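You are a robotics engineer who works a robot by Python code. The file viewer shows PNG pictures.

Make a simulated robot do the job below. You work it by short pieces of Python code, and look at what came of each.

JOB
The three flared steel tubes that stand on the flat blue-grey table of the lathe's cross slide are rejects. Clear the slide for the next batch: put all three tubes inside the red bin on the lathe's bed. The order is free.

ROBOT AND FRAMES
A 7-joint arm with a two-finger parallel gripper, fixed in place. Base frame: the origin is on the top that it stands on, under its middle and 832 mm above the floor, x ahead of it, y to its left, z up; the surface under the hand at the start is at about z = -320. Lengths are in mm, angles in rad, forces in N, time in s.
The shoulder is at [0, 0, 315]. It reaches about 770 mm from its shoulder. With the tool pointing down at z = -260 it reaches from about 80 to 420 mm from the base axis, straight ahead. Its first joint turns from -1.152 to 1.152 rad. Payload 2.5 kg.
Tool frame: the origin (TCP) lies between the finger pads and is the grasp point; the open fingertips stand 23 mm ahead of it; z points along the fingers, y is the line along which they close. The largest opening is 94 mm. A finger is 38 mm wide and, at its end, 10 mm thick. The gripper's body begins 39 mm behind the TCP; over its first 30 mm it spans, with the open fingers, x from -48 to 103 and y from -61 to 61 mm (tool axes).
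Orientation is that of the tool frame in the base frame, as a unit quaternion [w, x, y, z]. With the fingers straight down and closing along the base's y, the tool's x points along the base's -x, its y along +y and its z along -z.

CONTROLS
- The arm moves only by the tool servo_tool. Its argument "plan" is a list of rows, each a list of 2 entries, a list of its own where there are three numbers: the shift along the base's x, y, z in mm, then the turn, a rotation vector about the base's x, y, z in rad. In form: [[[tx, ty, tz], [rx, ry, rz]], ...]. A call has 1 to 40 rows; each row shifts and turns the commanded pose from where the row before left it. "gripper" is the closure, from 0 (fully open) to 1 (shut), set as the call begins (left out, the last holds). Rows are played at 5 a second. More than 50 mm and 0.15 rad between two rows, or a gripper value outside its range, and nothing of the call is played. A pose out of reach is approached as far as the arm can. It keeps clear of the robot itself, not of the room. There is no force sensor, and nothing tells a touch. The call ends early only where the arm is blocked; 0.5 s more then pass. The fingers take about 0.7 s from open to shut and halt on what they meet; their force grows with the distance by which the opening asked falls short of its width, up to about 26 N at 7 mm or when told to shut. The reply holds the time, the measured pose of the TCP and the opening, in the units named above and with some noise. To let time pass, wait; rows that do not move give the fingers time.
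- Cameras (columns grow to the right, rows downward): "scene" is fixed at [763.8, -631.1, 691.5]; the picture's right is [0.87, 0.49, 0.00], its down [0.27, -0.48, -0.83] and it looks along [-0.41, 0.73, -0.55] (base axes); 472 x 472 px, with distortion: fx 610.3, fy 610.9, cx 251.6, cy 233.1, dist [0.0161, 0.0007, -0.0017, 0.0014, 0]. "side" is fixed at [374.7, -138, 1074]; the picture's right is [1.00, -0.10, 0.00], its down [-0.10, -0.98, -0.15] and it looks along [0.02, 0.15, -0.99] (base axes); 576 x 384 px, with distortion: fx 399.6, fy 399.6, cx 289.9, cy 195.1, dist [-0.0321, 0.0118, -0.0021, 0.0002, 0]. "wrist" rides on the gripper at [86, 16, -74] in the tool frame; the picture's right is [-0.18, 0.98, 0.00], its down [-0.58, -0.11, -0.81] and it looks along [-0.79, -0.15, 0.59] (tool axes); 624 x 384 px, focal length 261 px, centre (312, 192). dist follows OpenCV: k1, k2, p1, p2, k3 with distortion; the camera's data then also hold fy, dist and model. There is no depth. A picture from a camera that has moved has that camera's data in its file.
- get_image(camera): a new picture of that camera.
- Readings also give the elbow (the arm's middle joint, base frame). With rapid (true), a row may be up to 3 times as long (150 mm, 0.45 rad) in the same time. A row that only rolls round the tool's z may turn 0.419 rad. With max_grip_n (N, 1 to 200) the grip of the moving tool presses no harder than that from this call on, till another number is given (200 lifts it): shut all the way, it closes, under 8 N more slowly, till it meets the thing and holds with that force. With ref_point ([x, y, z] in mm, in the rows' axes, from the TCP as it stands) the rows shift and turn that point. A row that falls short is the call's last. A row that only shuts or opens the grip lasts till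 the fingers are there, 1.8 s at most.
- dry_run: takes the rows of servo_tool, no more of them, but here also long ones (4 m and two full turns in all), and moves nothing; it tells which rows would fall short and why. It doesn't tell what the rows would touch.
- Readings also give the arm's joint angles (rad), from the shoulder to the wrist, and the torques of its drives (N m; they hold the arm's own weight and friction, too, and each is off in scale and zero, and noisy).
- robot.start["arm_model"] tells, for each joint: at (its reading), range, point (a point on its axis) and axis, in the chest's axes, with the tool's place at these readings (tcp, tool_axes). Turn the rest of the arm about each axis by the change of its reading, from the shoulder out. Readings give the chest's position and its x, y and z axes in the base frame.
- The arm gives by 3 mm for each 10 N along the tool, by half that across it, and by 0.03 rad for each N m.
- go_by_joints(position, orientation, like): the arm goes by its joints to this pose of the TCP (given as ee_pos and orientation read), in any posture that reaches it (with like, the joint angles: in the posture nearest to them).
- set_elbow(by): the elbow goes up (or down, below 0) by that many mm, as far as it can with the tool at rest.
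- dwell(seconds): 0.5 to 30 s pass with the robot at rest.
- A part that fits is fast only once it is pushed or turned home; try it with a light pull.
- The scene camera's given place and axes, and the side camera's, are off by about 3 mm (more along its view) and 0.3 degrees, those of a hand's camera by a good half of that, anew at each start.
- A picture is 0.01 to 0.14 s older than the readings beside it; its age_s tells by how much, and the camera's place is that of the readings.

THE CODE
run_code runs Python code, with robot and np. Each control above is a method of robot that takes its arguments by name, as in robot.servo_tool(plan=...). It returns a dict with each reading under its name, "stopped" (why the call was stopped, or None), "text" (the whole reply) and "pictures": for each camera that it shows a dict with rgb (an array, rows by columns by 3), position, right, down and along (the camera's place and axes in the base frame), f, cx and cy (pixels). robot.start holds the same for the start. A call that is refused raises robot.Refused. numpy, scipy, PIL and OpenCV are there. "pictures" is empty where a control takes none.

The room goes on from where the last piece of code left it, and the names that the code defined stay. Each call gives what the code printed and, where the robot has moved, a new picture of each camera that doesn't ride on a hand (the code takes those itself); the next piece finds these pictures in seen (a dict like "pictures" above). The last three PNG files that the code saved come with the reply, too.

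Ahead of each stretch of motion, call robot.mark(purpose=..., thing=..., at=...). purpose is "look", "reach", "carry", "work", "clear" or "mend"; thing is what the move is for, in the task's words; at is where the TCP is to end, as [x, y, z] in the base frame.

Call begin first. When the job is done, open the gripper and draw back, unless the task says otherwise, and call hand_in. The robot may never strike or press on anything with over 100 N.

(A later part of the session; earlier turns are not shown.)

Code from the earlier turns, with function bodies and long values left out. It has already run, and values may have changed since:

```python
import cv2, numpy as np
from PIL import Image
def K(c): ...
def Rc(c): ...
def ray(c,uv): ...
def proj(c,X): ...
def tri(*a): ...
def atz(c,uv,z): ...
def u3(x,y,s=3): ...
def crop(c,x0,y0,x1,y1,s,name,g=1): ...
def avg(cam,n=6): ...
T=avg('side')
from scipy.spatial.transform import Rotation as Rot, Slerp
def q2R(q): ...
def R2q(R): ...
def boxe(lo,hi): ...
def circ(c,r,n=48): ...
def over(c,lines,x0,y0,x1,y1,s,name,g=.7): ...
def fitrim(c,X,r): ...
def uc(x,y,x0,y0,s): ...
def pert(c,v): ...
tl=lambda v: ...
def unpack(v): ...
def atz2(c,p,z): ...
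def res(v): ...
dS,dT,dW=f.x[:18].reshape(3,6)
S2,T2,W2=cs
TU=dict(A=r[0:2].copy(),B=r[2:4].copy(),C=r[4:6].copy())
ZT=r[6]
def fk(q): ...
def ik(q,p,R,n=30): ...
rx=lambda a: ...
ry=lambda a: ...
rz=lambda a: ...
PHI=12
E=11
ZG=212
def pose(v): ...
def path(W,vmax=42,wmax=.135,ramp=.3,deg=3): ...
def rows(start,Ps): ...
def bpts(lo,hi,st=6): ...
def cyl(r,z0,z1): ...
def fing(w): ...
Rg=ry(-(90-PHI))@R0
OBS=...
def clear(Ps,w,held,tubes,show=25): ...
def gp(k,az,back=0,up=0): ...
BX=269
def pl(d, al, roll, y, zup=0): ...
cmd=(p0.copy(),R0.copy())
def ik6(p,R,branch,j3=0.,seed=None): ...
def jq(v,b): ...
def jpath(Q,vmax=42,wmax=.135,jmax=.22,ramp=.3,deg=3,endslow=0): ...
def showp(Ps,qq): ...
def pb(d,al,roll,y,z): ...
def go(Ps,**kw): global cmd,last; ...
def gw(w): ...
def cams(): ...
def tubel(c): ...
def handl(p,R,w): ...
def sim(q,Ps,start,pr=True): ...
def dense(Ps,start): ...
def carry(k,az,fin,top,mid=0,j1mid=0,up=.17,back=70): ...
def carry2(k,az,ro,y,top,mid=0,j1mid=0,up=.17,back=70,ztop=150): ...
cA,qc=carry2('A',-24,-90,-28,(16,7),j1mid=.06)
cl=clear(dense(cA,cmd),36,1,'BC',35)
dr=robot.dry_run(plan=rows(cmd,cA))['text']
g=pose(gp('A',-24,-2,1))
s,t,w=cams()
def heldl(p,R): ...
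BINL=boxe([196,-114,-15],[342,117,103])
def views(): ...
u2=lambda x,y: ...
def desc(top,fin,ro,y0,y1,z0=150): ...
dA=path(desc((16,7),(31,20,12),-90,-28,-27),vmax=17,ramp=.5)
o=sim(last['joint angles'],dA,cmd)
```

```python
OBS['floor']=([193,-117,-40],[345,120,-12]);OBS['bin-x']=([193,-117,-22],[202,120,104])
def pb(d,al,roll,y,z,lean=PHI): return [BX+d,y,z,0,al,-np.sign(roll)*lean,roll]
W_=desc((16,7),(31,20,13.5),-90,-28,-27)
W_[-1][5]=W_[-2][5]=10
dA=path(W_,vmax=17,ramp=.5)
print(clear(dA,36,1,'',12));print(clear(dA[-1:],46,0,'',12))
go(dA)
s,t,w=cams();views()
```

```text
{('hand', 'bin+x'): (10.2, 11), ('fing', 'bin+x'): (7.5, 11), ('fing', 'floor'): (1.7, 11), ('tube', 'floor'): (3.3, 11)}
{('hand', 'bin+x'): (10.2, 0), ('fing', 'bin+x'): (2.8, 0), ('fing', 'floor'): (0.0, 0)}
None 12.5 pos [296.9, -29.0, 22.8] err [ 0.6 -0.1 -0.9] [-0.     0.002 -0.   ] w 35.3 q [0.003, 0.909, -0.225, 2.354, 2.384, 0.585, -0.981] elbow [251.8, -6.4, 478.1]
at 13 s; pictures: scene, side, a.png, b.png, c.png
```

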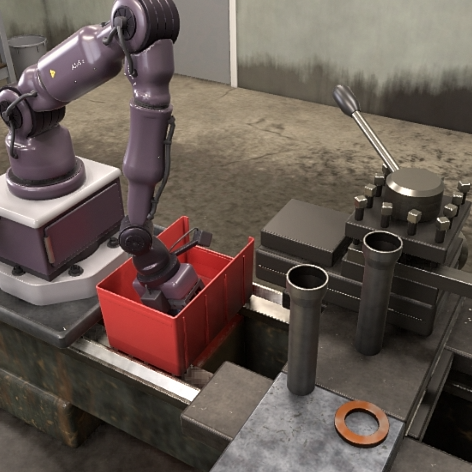

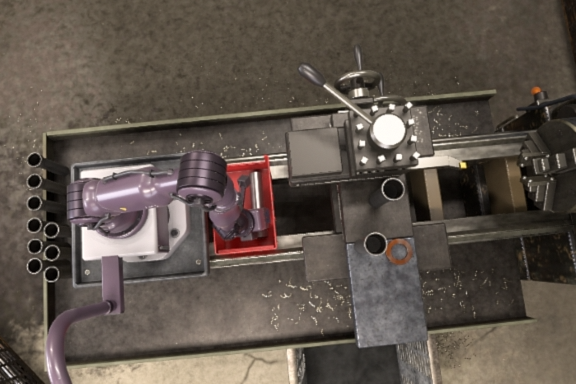

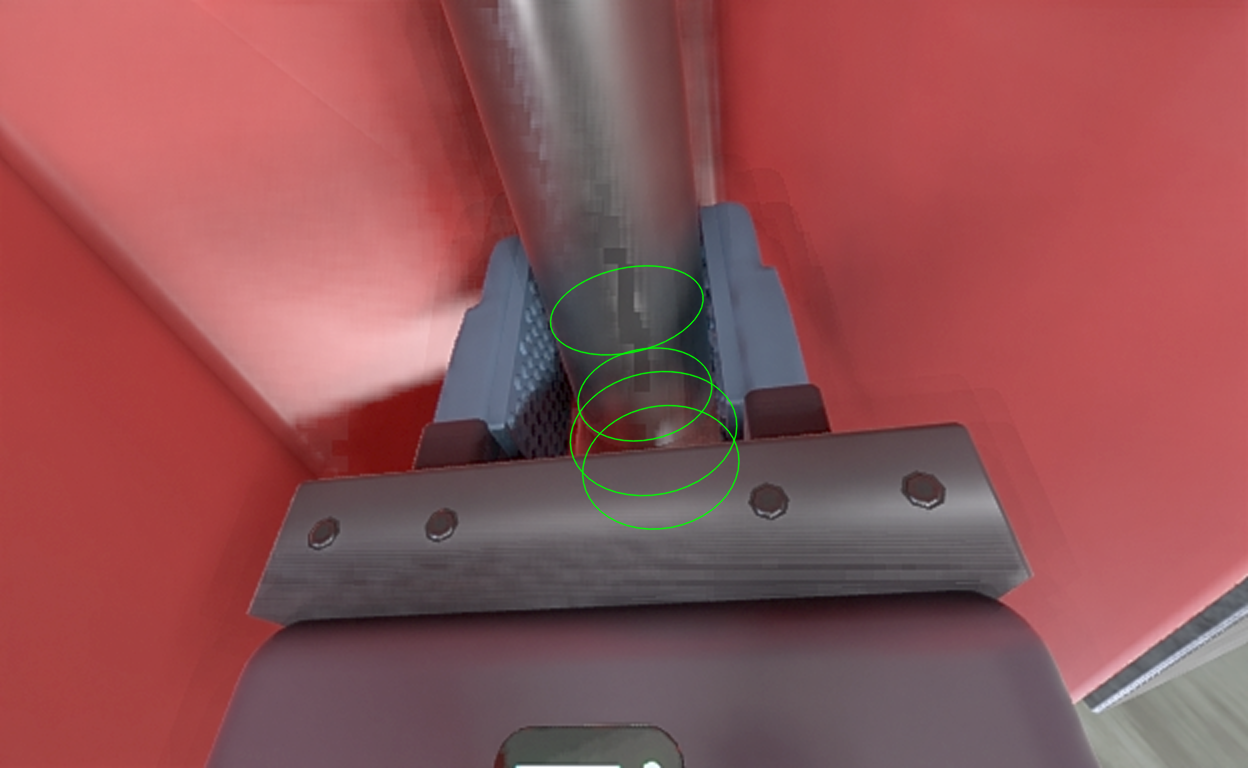

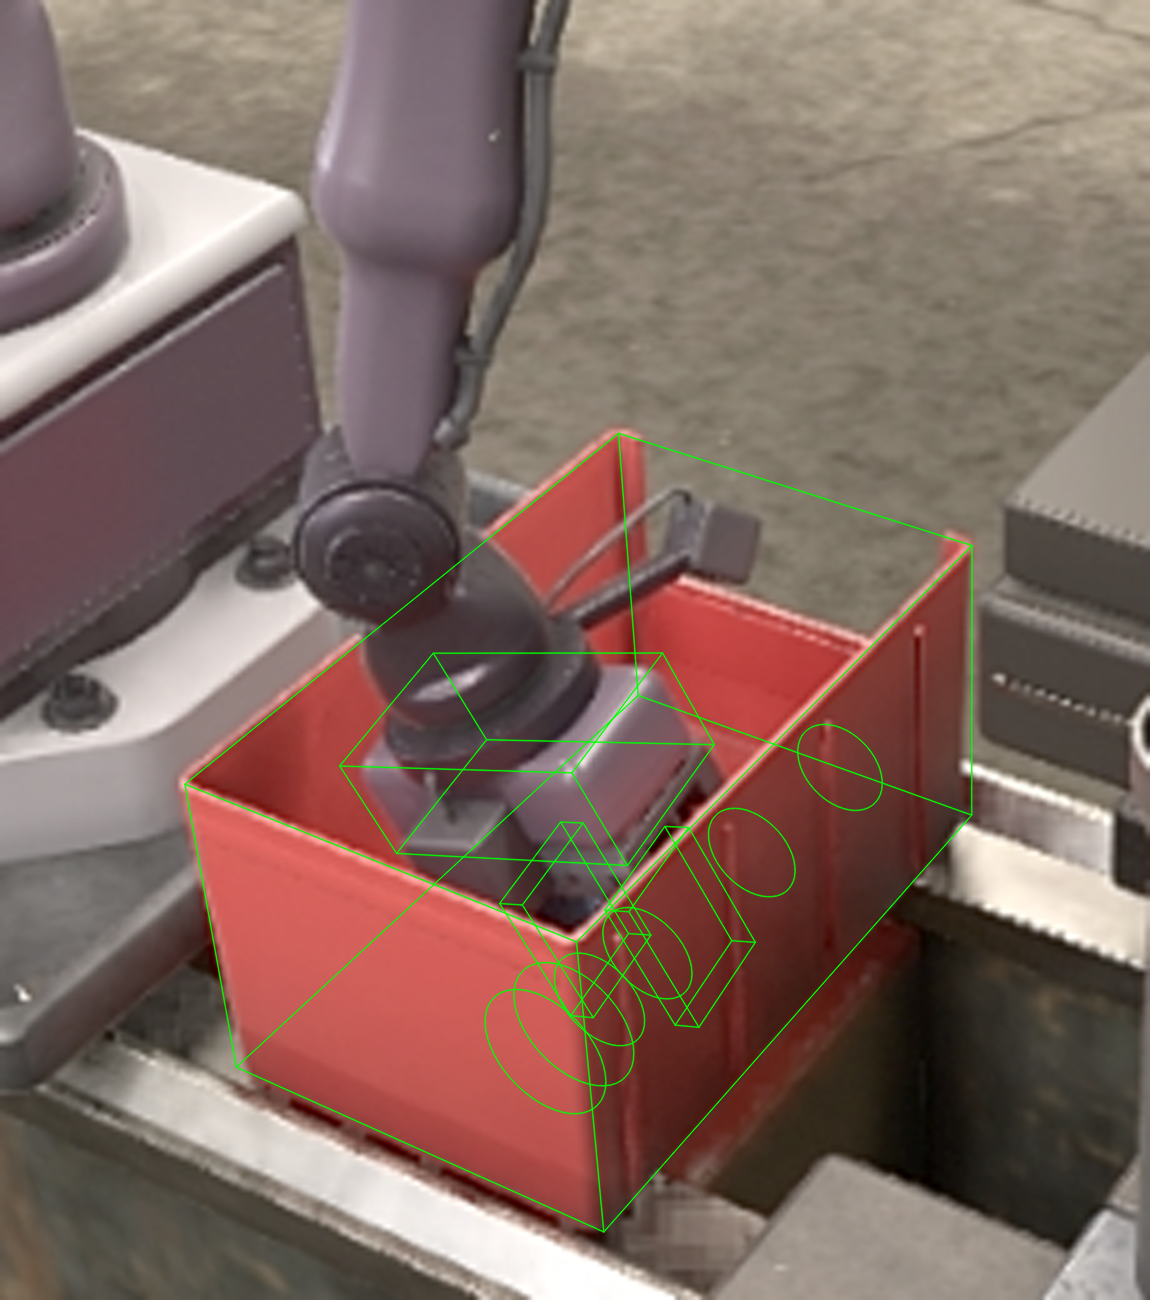

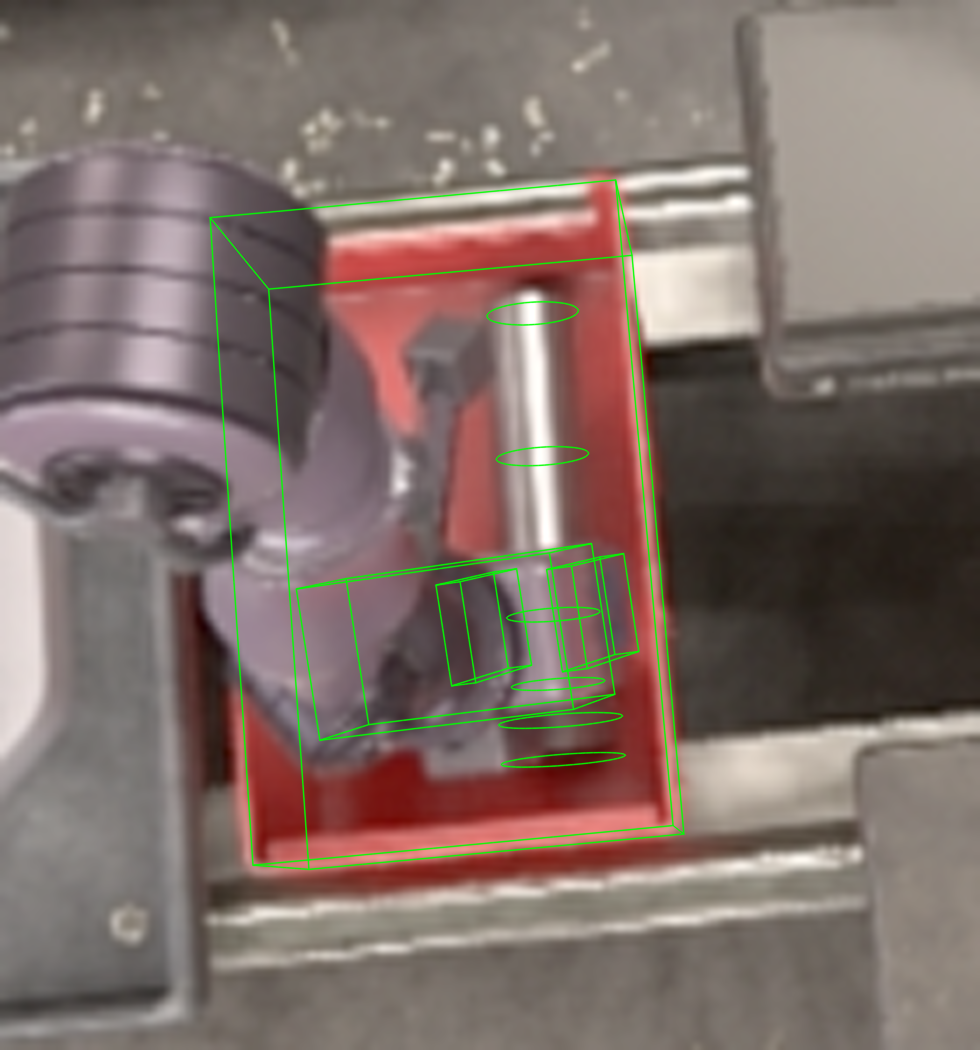

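```python
for z in (-10,-13,-16,-19):
    print(z,'floor -x',[atz(w,u2(*p),z)[:2] for p in ((0,140),(150,302),(300,464))],'+x',[atz(w,u2(*p),z)[:2] for p in ((719,20),(720,190))])
def ascend(top,fin,ro,y0,y1,z0=135):
    W_=desc(top,fin,ro,y0,y1,z0)[::-1];W_[0][5]=W_[1][5]=-np.sign(ro)*10
    return path(W_,vmax=24,ramp=.4)
uA=ascend((12,3),(31,20,13.5),-90,-28,-27)
o=sim(last['joint angles'],uA,cmd);print(clear(uA,46,0,'',20))
def reach(k,az,ro,y,top,z0=135,mid=0,j1mid=0,up=.1,back=65):
    qe=jq(pb(top[0],top[1],ro,y,z0),1);qt=jq(pb(top[0]+8,top[1]+3,ro,y-10,z0+35),1);qa=jq(gp(k,az,back+60,20),-1);qp=jq(gp(k,az,back,8),-1)
    m1=qa*.65+qt*.35;m2=qa*.3+qt*.7;m1[4]=m2[4]=mid;m1[5]=-.4;m2[5]=.25;m1[6]=.35*(qt[6]+qt[4])+.65*(qa[6]+qa[4])-mid;m2[6]=.75*(qt[6]+qt[4])+.25*(qa[6]+qa[4])-mid
    for m in (m1,m2):m[0]+=j1mid;m[1]-=up*.6;m[3]-=up*.2
    return jpath([qe,qt,m2,m1,qa,qp],ramp=.3,jmax=.26,wmax=.135)
inB,_=reach('B',-13,-90,-28,(12,3))
o2=sim(o[-1],inB,uA[-1]);print(clear(dense(inB,uA[-1]),76,0,'BC',35))
print(robot.dry_run(plan=rows(cmd,uA+inB))['text'])
```

```text
-10 floor -x [array([206.5,  30.5]), array([205.5,  -2.4]), array([203.8, -57.6])] +x [array([338.1,  18. ]), array([335.9, -18.6])]
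-13 floor -x [array([204.7,  30.3]), array([203.6,  -3.5]), array([201.9, -60. ])] +x [array([339.4,  17.4]), array([337.3, -20.1])]
-16 floor -x [array([202.8,  30. ]), array([201.8,  -4.6]), array([200. , -62.5])] +x [array([340.8,  16.8]), array([338.6, -21.5])]
-19 floor -x [array([201. ,  29.7]), array([199.9,  -5.6]), array([198.1, -64.9])] +x [array([342.2,  16.3]), array([340., -23.])]
0 [299. -27.  23.] [ 0.02  0.86 -0.22  2.37  2.35  0.55 -0.96] [245. -10. 490.]
1 [297. -27.  45.] [ 0.09  0.76 -0.16  2.39  2.19  0.43 -0.84] [225. -24. 514.]
2 [293. -27.  67.] [ 0.24  0.66 -0.01  2.39  1.88  0.27 -0.57] [198. -49. 536.]
3 [288. -28.  88.] [ 0.24  0.57 -0.01  2.39  1.29  0.26  0.04] [179. -44. 553.]
4 [285. -28. 110.] [ 0.05  0.49 -0.2   2.38  1.    0.39  0.38] [165. -14. 566.]
5 [282. -28. 129.] [-0.05  0.44 -0.32  2.36  0.83  0.49  0.56] [152.  -0. 575.]
6 [281. -28. 135.] [-0.08  0.42 -0.35  2.36  0.78  0.52  0.61] [147.   3. 578.]
{('hand', 'bin-x'): (16.0, 0), ('hand', 'bin+x'): (10.2, 0), ('hand', 'bin-y'): (19.4, 0), ('fing', 'bin+x'): (3.5, 0), ('fing', 'floor'): (10.1, 0)}
0 [283. -31. 143.] [-0.09  0.4  -0.37  2.36  0.76  0.53  0.63] [140.   3. 582.]
1 [290. -44. 158.] [-0.12  0.34 -0.41  2.35  0.68  0.52  0.65] [125.   4. 589.]
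2 [297. -60. 163.] [-0.14  0.33 -0.44  2.35  0.61  0.44  0.62] [121.   5. 591.]
3 [307. -72. 163.] [-0.13  0.33 -0.43  2.35  0.59  0.36  0.55] [121.   4. 591.]
4 [319. -81. 164.] [-0.08  0.33 -0.38  2.35  0.61  0.26  0.44] [122.   0. 591.]
5 [331. -87. 165.] [ 0.02  0.33 -0.26  2.35  0.65  0.15  0.29] [122. -10. 590.]
6 [345. -92. 167.] [ 0.22  0.33 -0.04  2.36  0.67  0.02  0.15] [121. -28. 590.]
7 [358. -95. 170.] [ 0.43  0.35  0.19  2.36  0.59 -0.11  0.12] [119. -50. 587.]
8 [370. -97. 173.] [ 0.55  0.38  0.32  2.36  0.46 -0.22  0.13] [120. -64. 584.]
9 [382. -99. 178.] [ 0.6   0.41  0.38  2.37  0.35 -0.34  0.13] [123. -72. 580.]
10 [ 393. -101.  183.] [ 0.62  0.43  0.4   2.37  0.26 -0.45  0.12] [127. -78. 577.]
11 [ 402. -103.  189.] [ 0.62  0.45  0.4   2.38  0.19 -0.57  0.09] [131. -81. 574.]
12 [ 411. -104.  197.] [ 0.61  0.48  0.39  2.38  0.13 -0.68  0.05] [137. -84. 570.]
13 [ 419. -105.  204.] [ 0.6   0.5   0.38  2.38  0.09 -0.8  -0.  ] [144. -85. 566.]
14 [ 429. -106.  213.] [ 0.58  0.53  0.36  2.37  0.05 -0.92 -0.06] [152. -87. 560.]
15 [ 442. -107.  220.] [ 0.55  0.58  0.33  2.34  0.02 -1.02 -0.12] [162. -90. 552.]
16 [ 463. -111.  223.] [ 0.53  0.63  0.31  2.27 -0.   -1.07 -0.17] [175. -93. 542.]
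17 [ 480. -115.  221.] [ 0.52  0.67  0.31  2.2  -0.01 -1.06 -0.19] [184. -95. 534.]
18 [ 485. -116.  220.] [ 0.51  0.68  0.31  2.18 -0.01 -1.06 -0.19] [187. -96. 531.]
{('fing', 'bin+x'): (23.6, 0), ('fing', 'bin-y'): (32.2, 15), ('hand', 'bin+x'): (24.8, 33), ('hand', 'bin-y'): (30.5, 35)}
every row is in reach
at 13 s; pictures: scene, side
```

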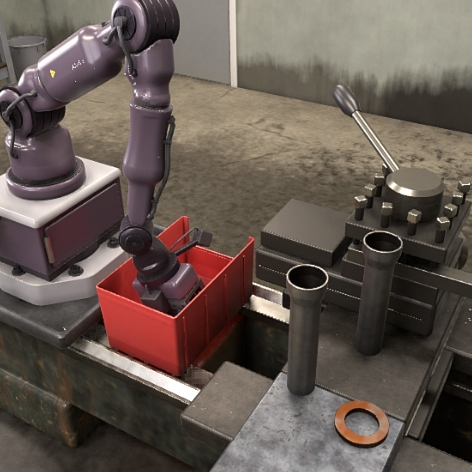

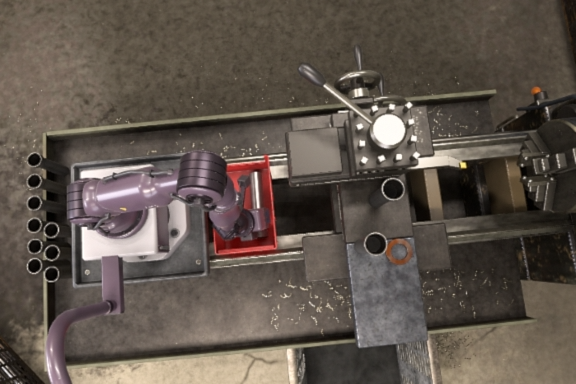

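```python
def ascend(top,fin,ro,y0,y1,z0=135):
    d,al,z=fin
    W_=desc(top,fin,ro,y0,y1,z0)[::-1];W_[0][5]=W_[1][5]=-np.sign(ro)*10
    W_[1][0]=BX+d-18*np.tan(np.radians(al))*.8;W_[2][0]-=2*np.sign(al)
    return path(W_,vmax=24,ramp=.4)
uA=ascend((12,3),(31,20,13.5),-90,-28,-27);cl=clear(uA,46,0,'',20);print(cl)
inB,_=reach('B',-13,-90,-28,(12,3),up=.17);cl2=clear(dense(inB,uA[-1]),76,0,'BC',35);print(cl2)
dr=robot.dry_run(plan=rows(cmd,uA+inB))['text'];assert 'every row' in dr and min(v[0] for v in cl.values())>3 and min(v[0] for v in cl2.values())>20
robot.mark(purpose='clear',thing='first flared steel tube',at=uA[-1][0].round(1).tolist())
go([cmd]*3+uA,gripper=gw(46))
w1=avg('wrist',1);crop(w1,0,0,624,384,2,'c.png')
assert last['stopped'] is None and last['width']>43
robot.mark(purpose='reach',thing='second flared steel tube',at=pose(gp('B',-13,-1,1))[0].round(1).tolist())
go(inB,gripper=gw(72))
s,t,w=cams()
over(w,tubel(TU['B'])[:4]+tubel(TU['C'])[:4],0,0,624,384,2,'a.png');H=handl(np.array(last['ee_pos']),q2R(last['orientation']),last['width'])
over(t,H+BINL,190,130,430,300,6,'b.png')
```

```text
{('hand', 'bin-x'): (14.2, 0), ('hand', 'bin+x'): (12.1, 0), ('hand', 'bin-y'): (19.4, 0), ('fing', 'bin+x'): (5.4, 0), ('fing', 'floor'): (9.8, 0)}
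{('fing', 'bin+x'): (23.6, 0), ('hand', 'bin+x'): (25.0, 35), ('hand', 'bin-y'): (30.5, 37)}
None 15.3 pos [281.0, -31.2, 146.6] err [ 0.6 -0.9  0.9] [0.    0.001 0.   ] w 46.6 q [-0.059, 0.415, -0.325, 2.356, 0.757, 0.515, 0.635] elbow [145.7, -0.1, 577.8]
None 19.5 pos [475.5, -113.7, 221.8] err [ 0.7 -0.1 -0.5] [0.004 0.001 0.006] w 72.4 q [0.506, 0.684, 0.295, 2.175, -0.012, -1.051, -0.182] elbow [187.8, -91.9, 534.3]
at 19 s; pictures: scene, side, c.png, a.png, b.png
```

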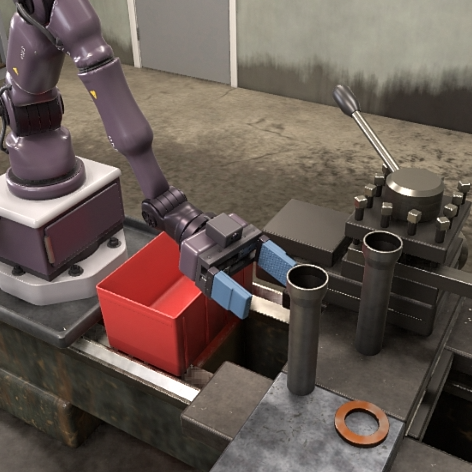

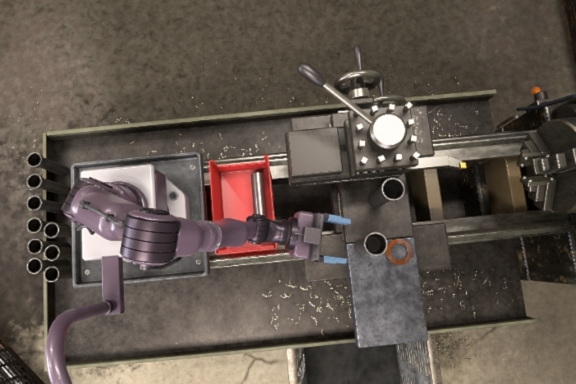

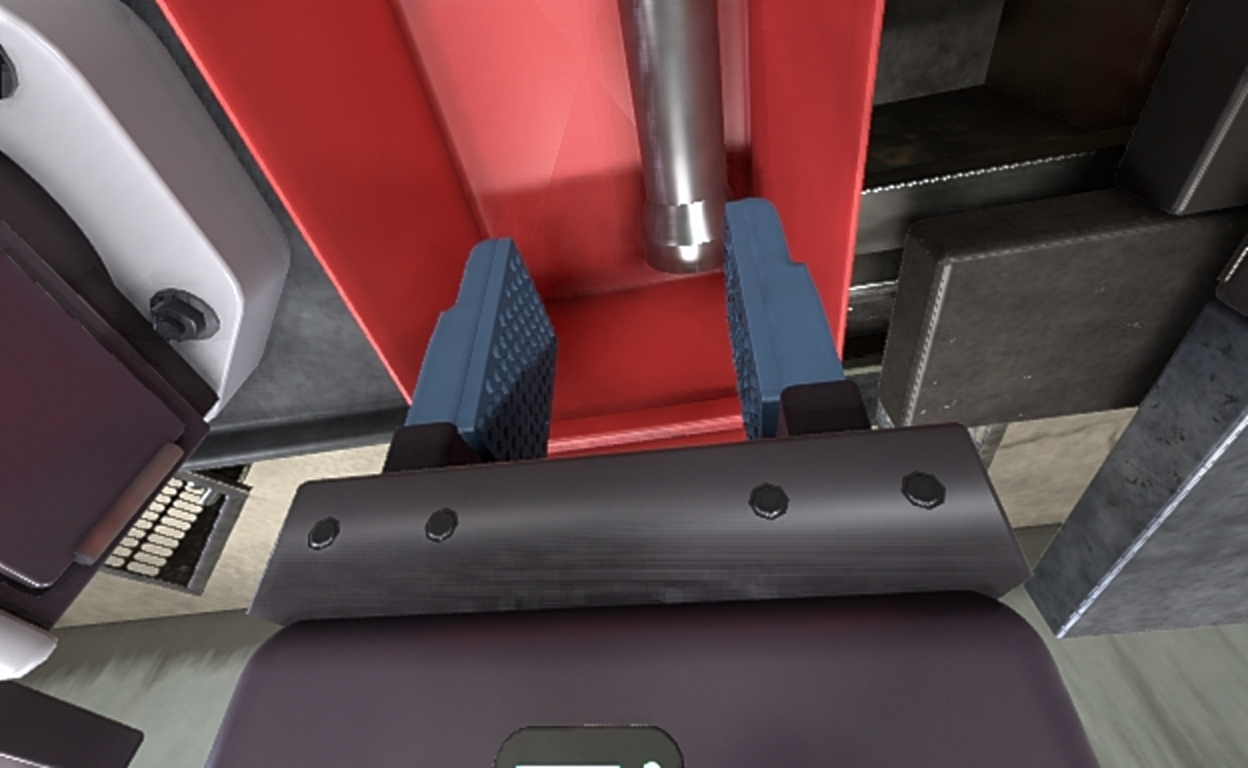

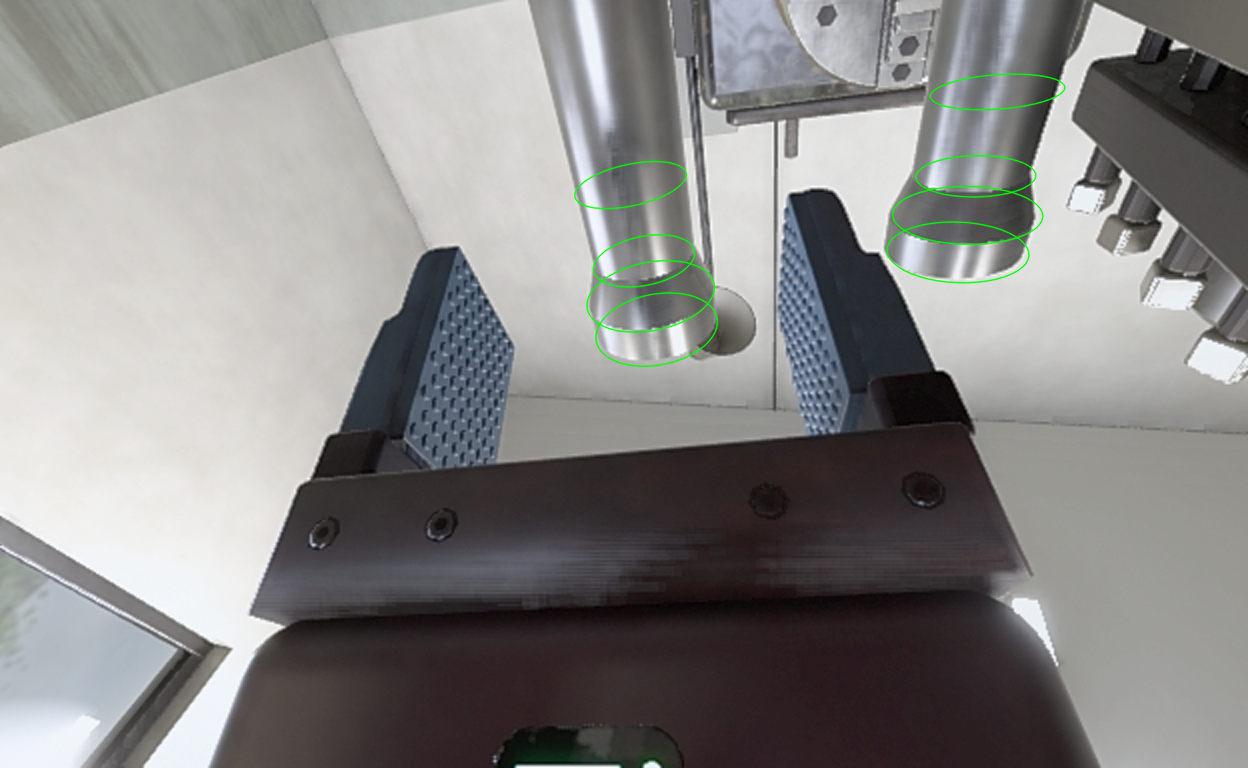

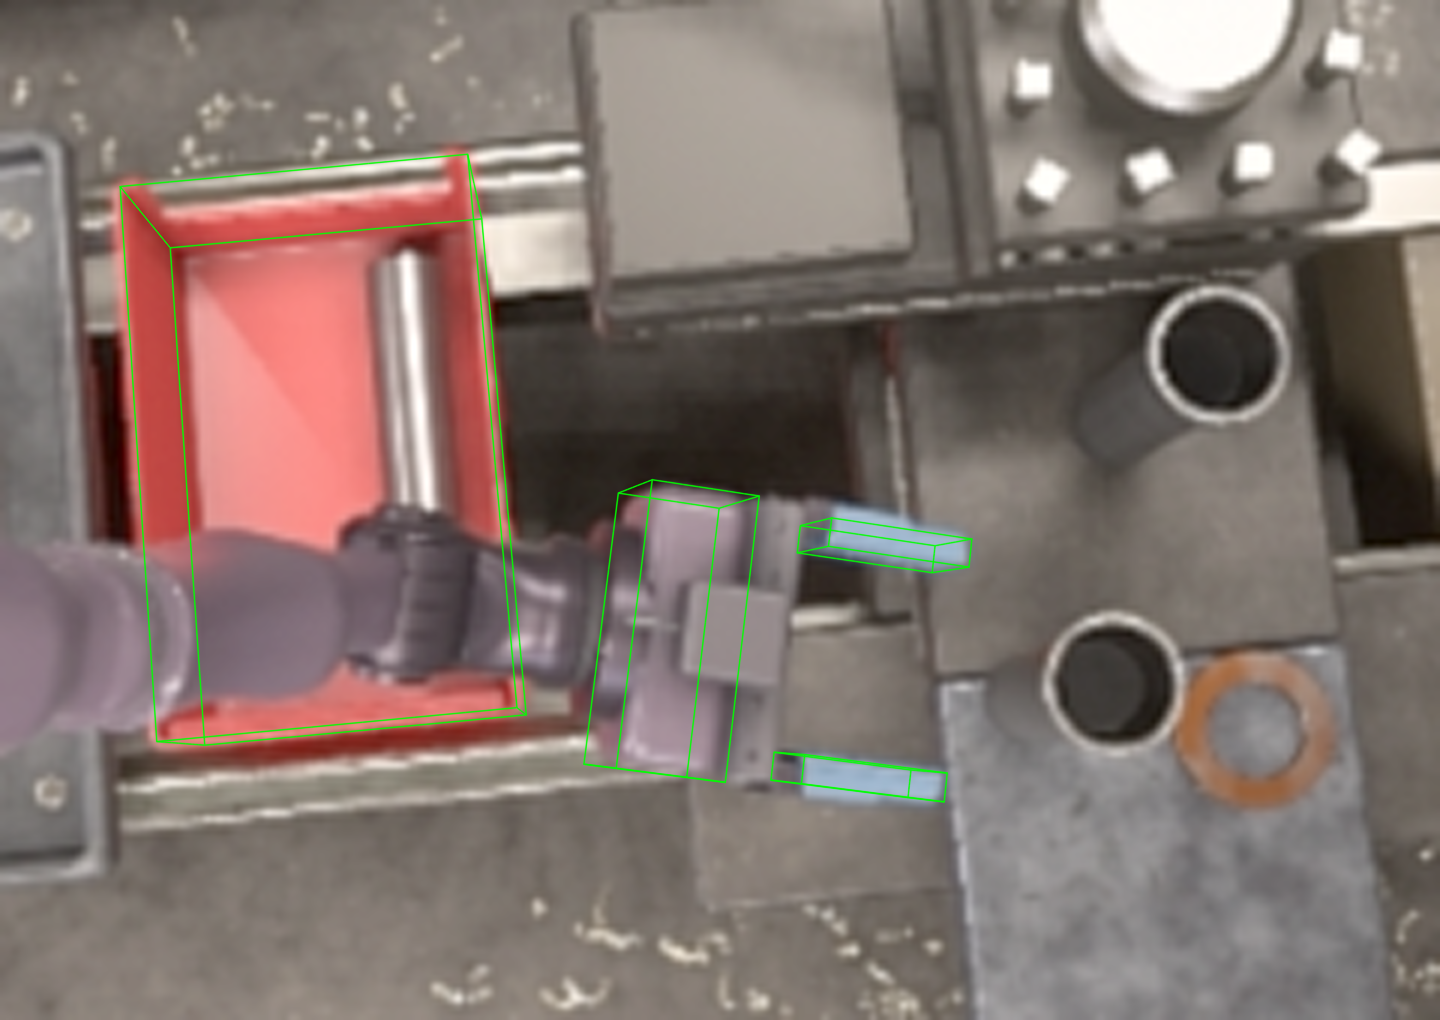

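```python
print('lip',[[atz(w1,u2(*p),z)[:2] for p in ((560,420),(735,397),(560,448),(735,428))] for z in (103,95,88)])
print('lip side',[atz(T2,uc(*p,190,140,9),98)[:2] for p in ((260,995),(750,948))])
print('floor back',[atz(w1,u2(*p),-13)[:2] for p in ((560,300),(715,277))],'tube A',[atz(w1,u2(*p),z)[:2] for p,z in (((668,0),8),((686,255),10))])
print('tube A foot',atz(t,uc(402,252,190,130,6),15),'front wall',atz(t,uc(300,248,190,130,6),-13))
OBS['backlip']=([193,-117,85],[345,-104,104])
gB=path([gp('B',-13,65,8),gp('B',-13,28,3),gp('B',-13,-2,1)],vmax=25)
cB,qc=carry2('B',-13,-90,-26,(-12,-6),j1mid=.03,up=.2,back=55)
o=sim(last['joint angles'],gB+cB,cmd)
print(clear(gB,72,0,'BC',30));print(clear(dense(cB,gB[-1]),36,1,'C',35))
W_=desc((-12,-6),(-29,-20,13),-90,-26,-25);W_[-1][5]=W_[-2][5]=10
dB=path(W_,vmax=18,ramp=.5);o2=sim(o[-1],dB,cB[-1]);print(clear(dB,36,1,'',20),clear(dB[-1:],46,0,'',12))
print(robot.dry_run(plan=rows(cmd,gB+cB+dB))['text'])
```

```text
lip [[array([247.2, -92.7]), array([310.6, -93.3]), array([ 243.2, -107.6]), array([ 310. , -109.2])], [array([ 244.5, -100.5]), array([ 311.7, -101.1]), array([ 240.3, -116.1]), array([ 311. , -117.9])], [array([ 242.1, -107.2]), array([ 312.6, -107.8]), array([ 237.7, -123.7]), array([ 311.9, -125.5])]]
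lip side [array([ 202.4, -107.3]), array([ 335.7, -107.1])]
floor back [array([ 232.4, -112.3]), array([ 318.8, -113.8])] tube A [array([307.3,  13.8]), array([303.5, -85.4])]
tube A foot [305.7  97.7  15. ] front wall [256.8 110.4 -13. ]
0 [ 500. -119.  218.] [ 0.5   0.71  0.29  2.12 -0.   -1.02 -0.19] [193. -96. 526.]
1 [ 519. -124.  216.] [ 0.49  0.75  0.29  2.04 -0.   -0.98 -0.2 ] [201. -97. 517.]
2 [ 538. -128.  214.] [ 0.48  0.78  0.29  1.96 -0.   -0.93 -0.2 ] [208. -99. 509.]
3 [ 551. -131.  213.] [ 0.47  0.81  0.28  1.9  -0.   -0.9  -0.21] [ 213. -100.  503.]
4 [ 550. -131.  221.] [ 0.47  0.78  0.29  1.91  0.   -0.89 -0.21] [209. -98. 509.]
5 [ 543. -129.  243.] [ 0.48  0.71  0.3   1.95  0.02 -0.85 -0.2 ] [194. -93. 526.]
6 [ 514. -124.  265.] [ 0.52  0.57  0.32  2.07  0.04 -0.81 -0.15] [165. -84. 553.]
7 [ 495. -123.  271.] [ 0.56  0.49  0.36  2.14  0.08 -0.72 -0.06] [144. -79. 567.]
8 [ 483. -122.  273.] [ 0.59  0.44  0.38  2.16  0.11 -0.63  0.02] [131. -75. 576.]
9 [ 473. -122.  272.] [ 0.61  0.4   0.4   2.17  0.16 -0.53  0.08] [120. -71. 582.]
10 [ 464. -121.  270.] [ 0.63  0.36  0.42  2.18  0.21 -0.44  0.14] [111. -67. 587.]
11 [ 453. -120.  267.] [ 0.63  0.33  0.42  2.19  0.28 -0.34  0.18] [104. -63. 591.]
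12 [ 442. -118.  262.] [ 0.61  0.3   0.39  2.2   0.37 -0.25  0.2 ] [ 98. -57. 594.]
13 [ 430. -115.  256.] [ 0.55  0.27  0.32  2.2   0.49 -0.15  0.19] [ 95. -48. 597.]
14 [ 416. -111.  249.] [ 0.38  0.25  0.13  2.21  0.64 -0.05  0.15] [ 93. -34. 599.]
15 [ 402. -107.  241.] [ 0.07  0.23 -0.2   2.22  0.7   0.07  0.21] [ 95. -12. 600.]
16 [ 386. -101.  232.] [-0.14  0.24 -0.43  2.23  0.62  0.18  0.39] [ 97.   2. 600.]
17 [369. -94. 223.] [-0.25  0.25 -0.55  2.24  0.55  0.27  0.54] [ 97.  10. 600.]
18 [350. -86. 214.] [-0.31  0.25 -0.62  2.25  0.5   0.37  0.66] [ 97.  15. 600.]
19 [331. -76. 206.] [-0.35  0.26 -0.65  2.27  0.47  0.46  0.75] [ 98.  18. 599.]
20 [312. -64. 198.] [-0.37  0.27 -0.66  2.28  0.46  0.55  0.82] [100.  20. 598.]
21 [292. -52. 190.] [-0.37  0.28 -0.66  2.3   0.48  0.64  0.86] [104.  22. 597.]
22 [275. -39. 181.] [-0.36  0.31 -0.64  2.32  0.51  0.7   0.87] [111.  24. 594.]
23 [263. -30. 169.] [-0.33  0.35 -0.61  2.33  0.56  0.73  0.85] [122.  26. 589.]
24 [258. -26. 155.] [-0.3   0.4  -0.58  2.34  0.62  0.72  0.8 ] [136.  27. 583.]
25 [257. -26. 150.] [-0.29  0.41 -0.57  2.35  0.63  0.71  0.79] [140.  27. 580.]
{('hand', 'bin+x'): (27.5, 0), ('hand', 'backlip'): (29.0, 0), ('fing', 'B'): (17.6, 3), ('hand', 'B'): (18.2, 3)}
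{('tube', 'table'): (4.9, 0), ('tube', 'slide'): (25.4, 26), ('tube', 'plate'): (33.2, 26), ('tube', 'backlip'): (31.6, 43)}
0 [257. -26. 146.] [-0.29  0.43 -0.56  2.34  0.64  0.7   0.78] [144.  27. 578.]
1 [255. -26. 135.] [-0.27  0.48 -0.54  2.34  0.67  0.69  0.75] [156.  28. 571.]
2 [253. -26. 118.] [-0.24  0.54 -0.51  2.32  0.71  0.68  0.73] [174.  29. 559.]
3 [251. -26. 102.] [-0.22  0.61 -0.48  2.3   0.73  0.67  0.71] [190.  30. 547.]
4 [248. -25.  85.] [-0.21  0.68 -0.46  2.28  0.76  0.67  0.7 ] [206.  31. 533.]
5 [246. -25.  69.] [-0.19  0.75 -0.43  2.25  0.77  0.66  0.7 ] [220.  32. 518.]
6 [244. -25.  52.] [-0.19  0.82 -0.42  2.22  0.78  0.65  0.7 ] [233.  33. 502.]
7 [242. -25.  36.] [-0.18  0.88 -0.4   2.19  0.79  0.64  0.7 ] [245.  35. 487.]
8 [241. -25.  23.] [-0.18  0.93 -0.38  2.17  0.8   0.63  0.7 ] [253.  35. 475.]
9 [240. -25.  16.] [-0.17  0.95 -0.37  2.15  0.81  0.62  0.7 ] [257.  34. 468.]
10 [240. -25.  13.] [-0.17  0.96 -0.37  2.15  0.81  0.62  0.7 ] [259.  34. 466.]
{('fing', 'bin-x'): (6.5, 10), ('tube', 'bin+y'): (17.5, 10), ('hand', 'bin-x'): (9.2, 10), ('hand', 'backlip'): (14.4, 8), ('tube', 'bin-x'): (15.0, 10), ('hand', 'bin+x'): (15.3, 9), ('fing', 'floor'): (1.2, 10), ('tube', 'floor'): (2.8, 10)} {('hand', 'bin-x'): (9.2, 0), ('fing', 'bin-x'): (1.8, 0), ('fing', 'floor'): (-0.5, 0)}
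every row is in reach
at 19 s; pictures: scene, side
```

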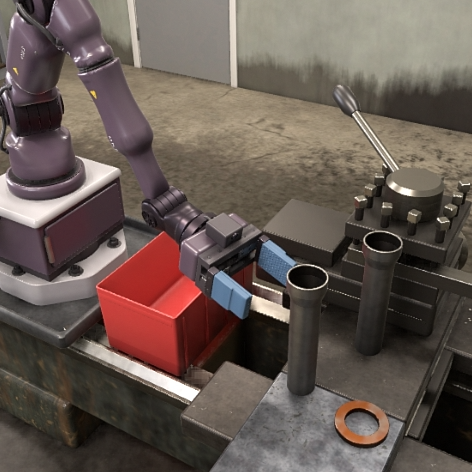

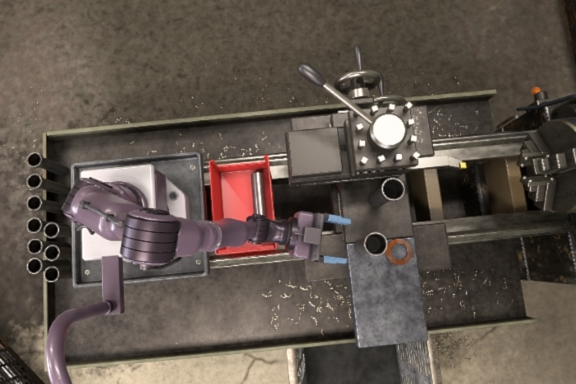

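```python
cB,qc=carry2('B',-13,-90,-28,(-12,-6),j1mid=.04,up=.2,back=55)
go(gB)
assert np.linalg.norm(np.array(last['ee_pos'])-cmd[0])<4
go([cmd],gripper=1.0)
assert 30<last['width']<39
robot.mark(purpose='carry',thing='second flared steel tube',at=pose(pb(-29,-20,-90,-28,13))[0].round(1).tolist())
assert 'every row' in robot.dry_run(plan=rows(cmd,cB))['text']
go(cB)
s,t,w=cams();views()
```

```text
None 20.7 pos [541.2, -128.3, 214.5] err [ 1.1  0.3 -0.8] [0.004 0.003 0.006] w 72.4 q [0.466, 0.808, 0.279, 1.897, -0.005, -0.897, -0.199] elbow [211.9, -100.6, 503.0]
None 21.3 pos [540.3, -127.7, 217.4] err [0.2 0.9 2.1] [-0.003 -0.004 -0.005] w 34.9 q [0.459, 0.806, 0.276, 1.901, 0.009, -0.908, -0.209] elbow [213.9, -96.4, 505.5]
None 26.0 pos [258.0, -28.6, 160.9] err [-0.1  1.7  0.2] [ 0.001 -0.002  0.002] w 0.0 q [-0.297, 0.415, -0.578, 2.344, 0.641, 0.71, 0.777] elbow [139.1, 27.1, 579.9]
at 26 s; pictures: scene, side, a.png, b.png, c.png
```

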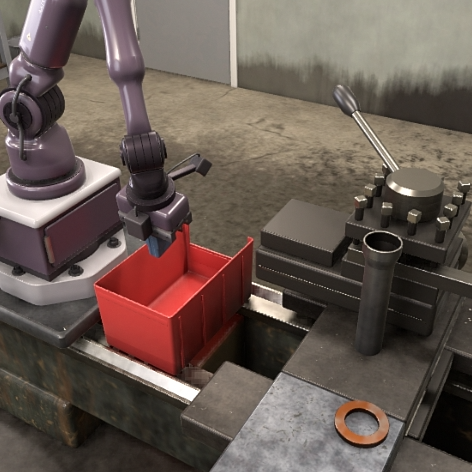

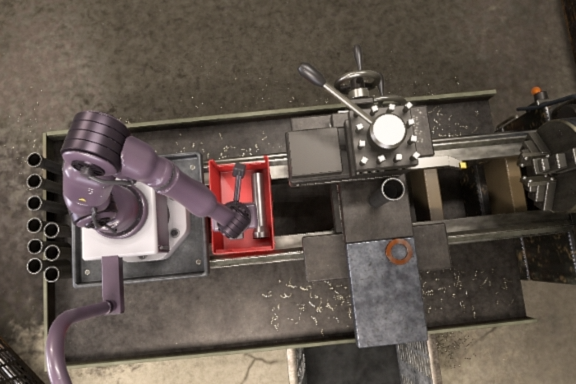

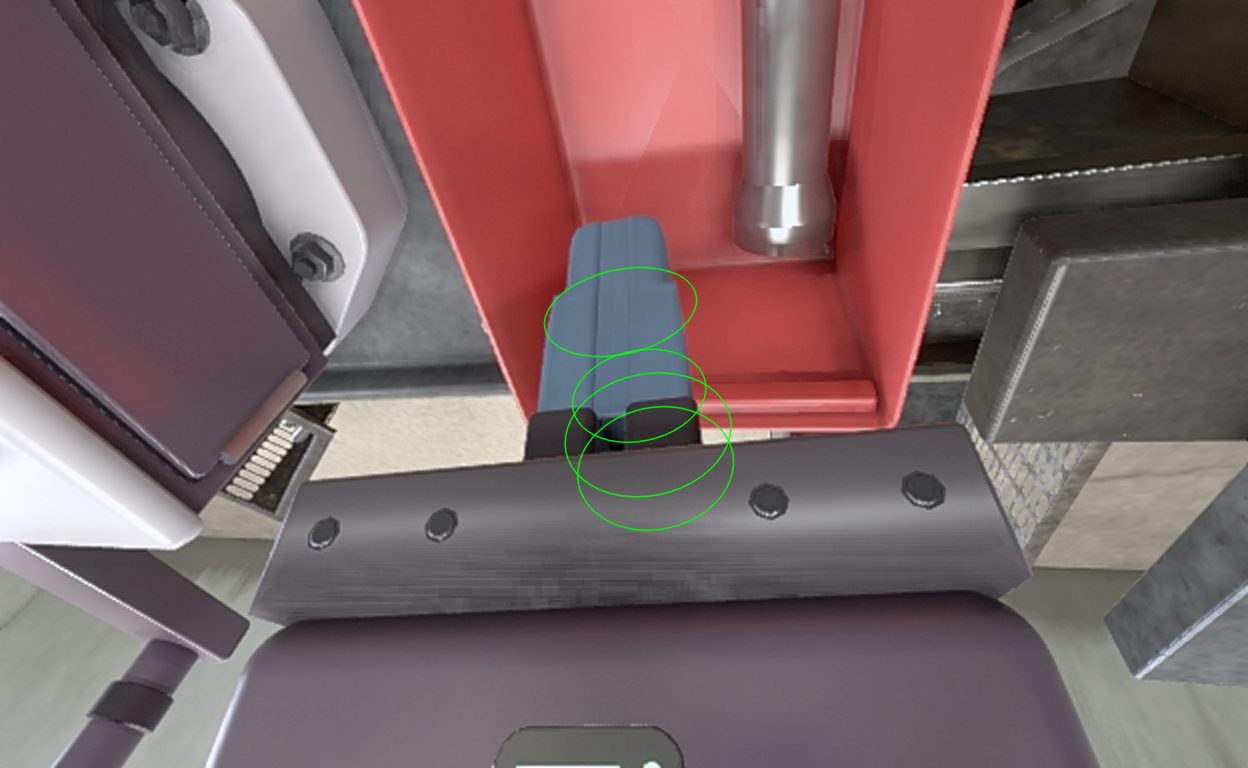

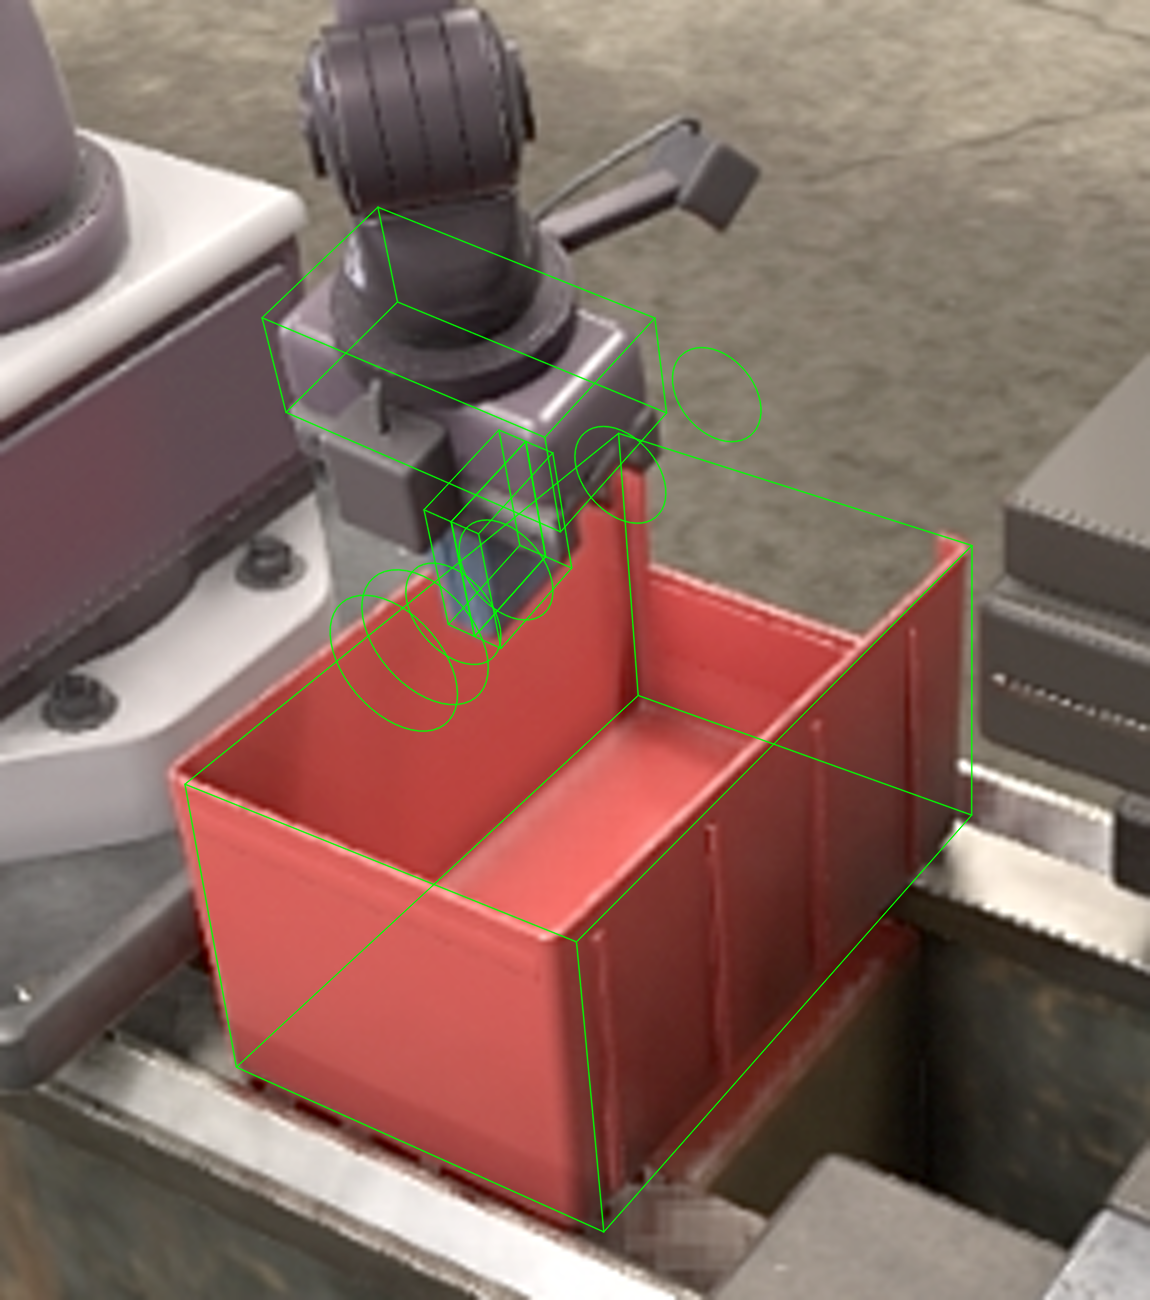

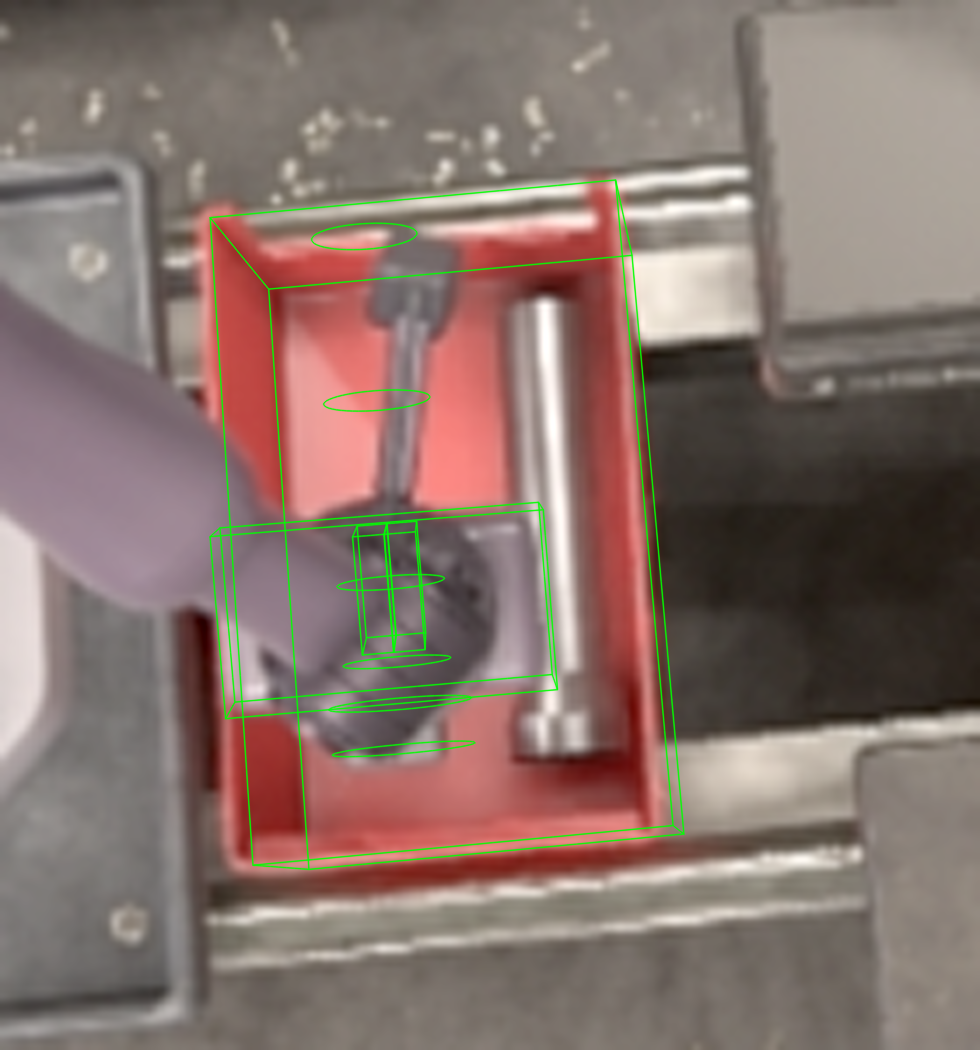

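```python
s=pert(avg('scene',8),dS);t=pert(avg('side',8),dT);w=avg('wrist',4)
crop(t,230,150,380,330,7,'a.png',.45);crop(s,120,260,330,472,6,'b.png',.45)
d=np.abs(t['rgb'].astype(int)-T['rgb'].astype(int)).sum(2)
Image.fromarray(cv2.resize(np.clip(d*3,0,255).astype(np.uint8),None,fx=2.5,fy=2.5)).save('c.png')
```

```text
at 26 s; pictures: a.png, b.png, c.png
```

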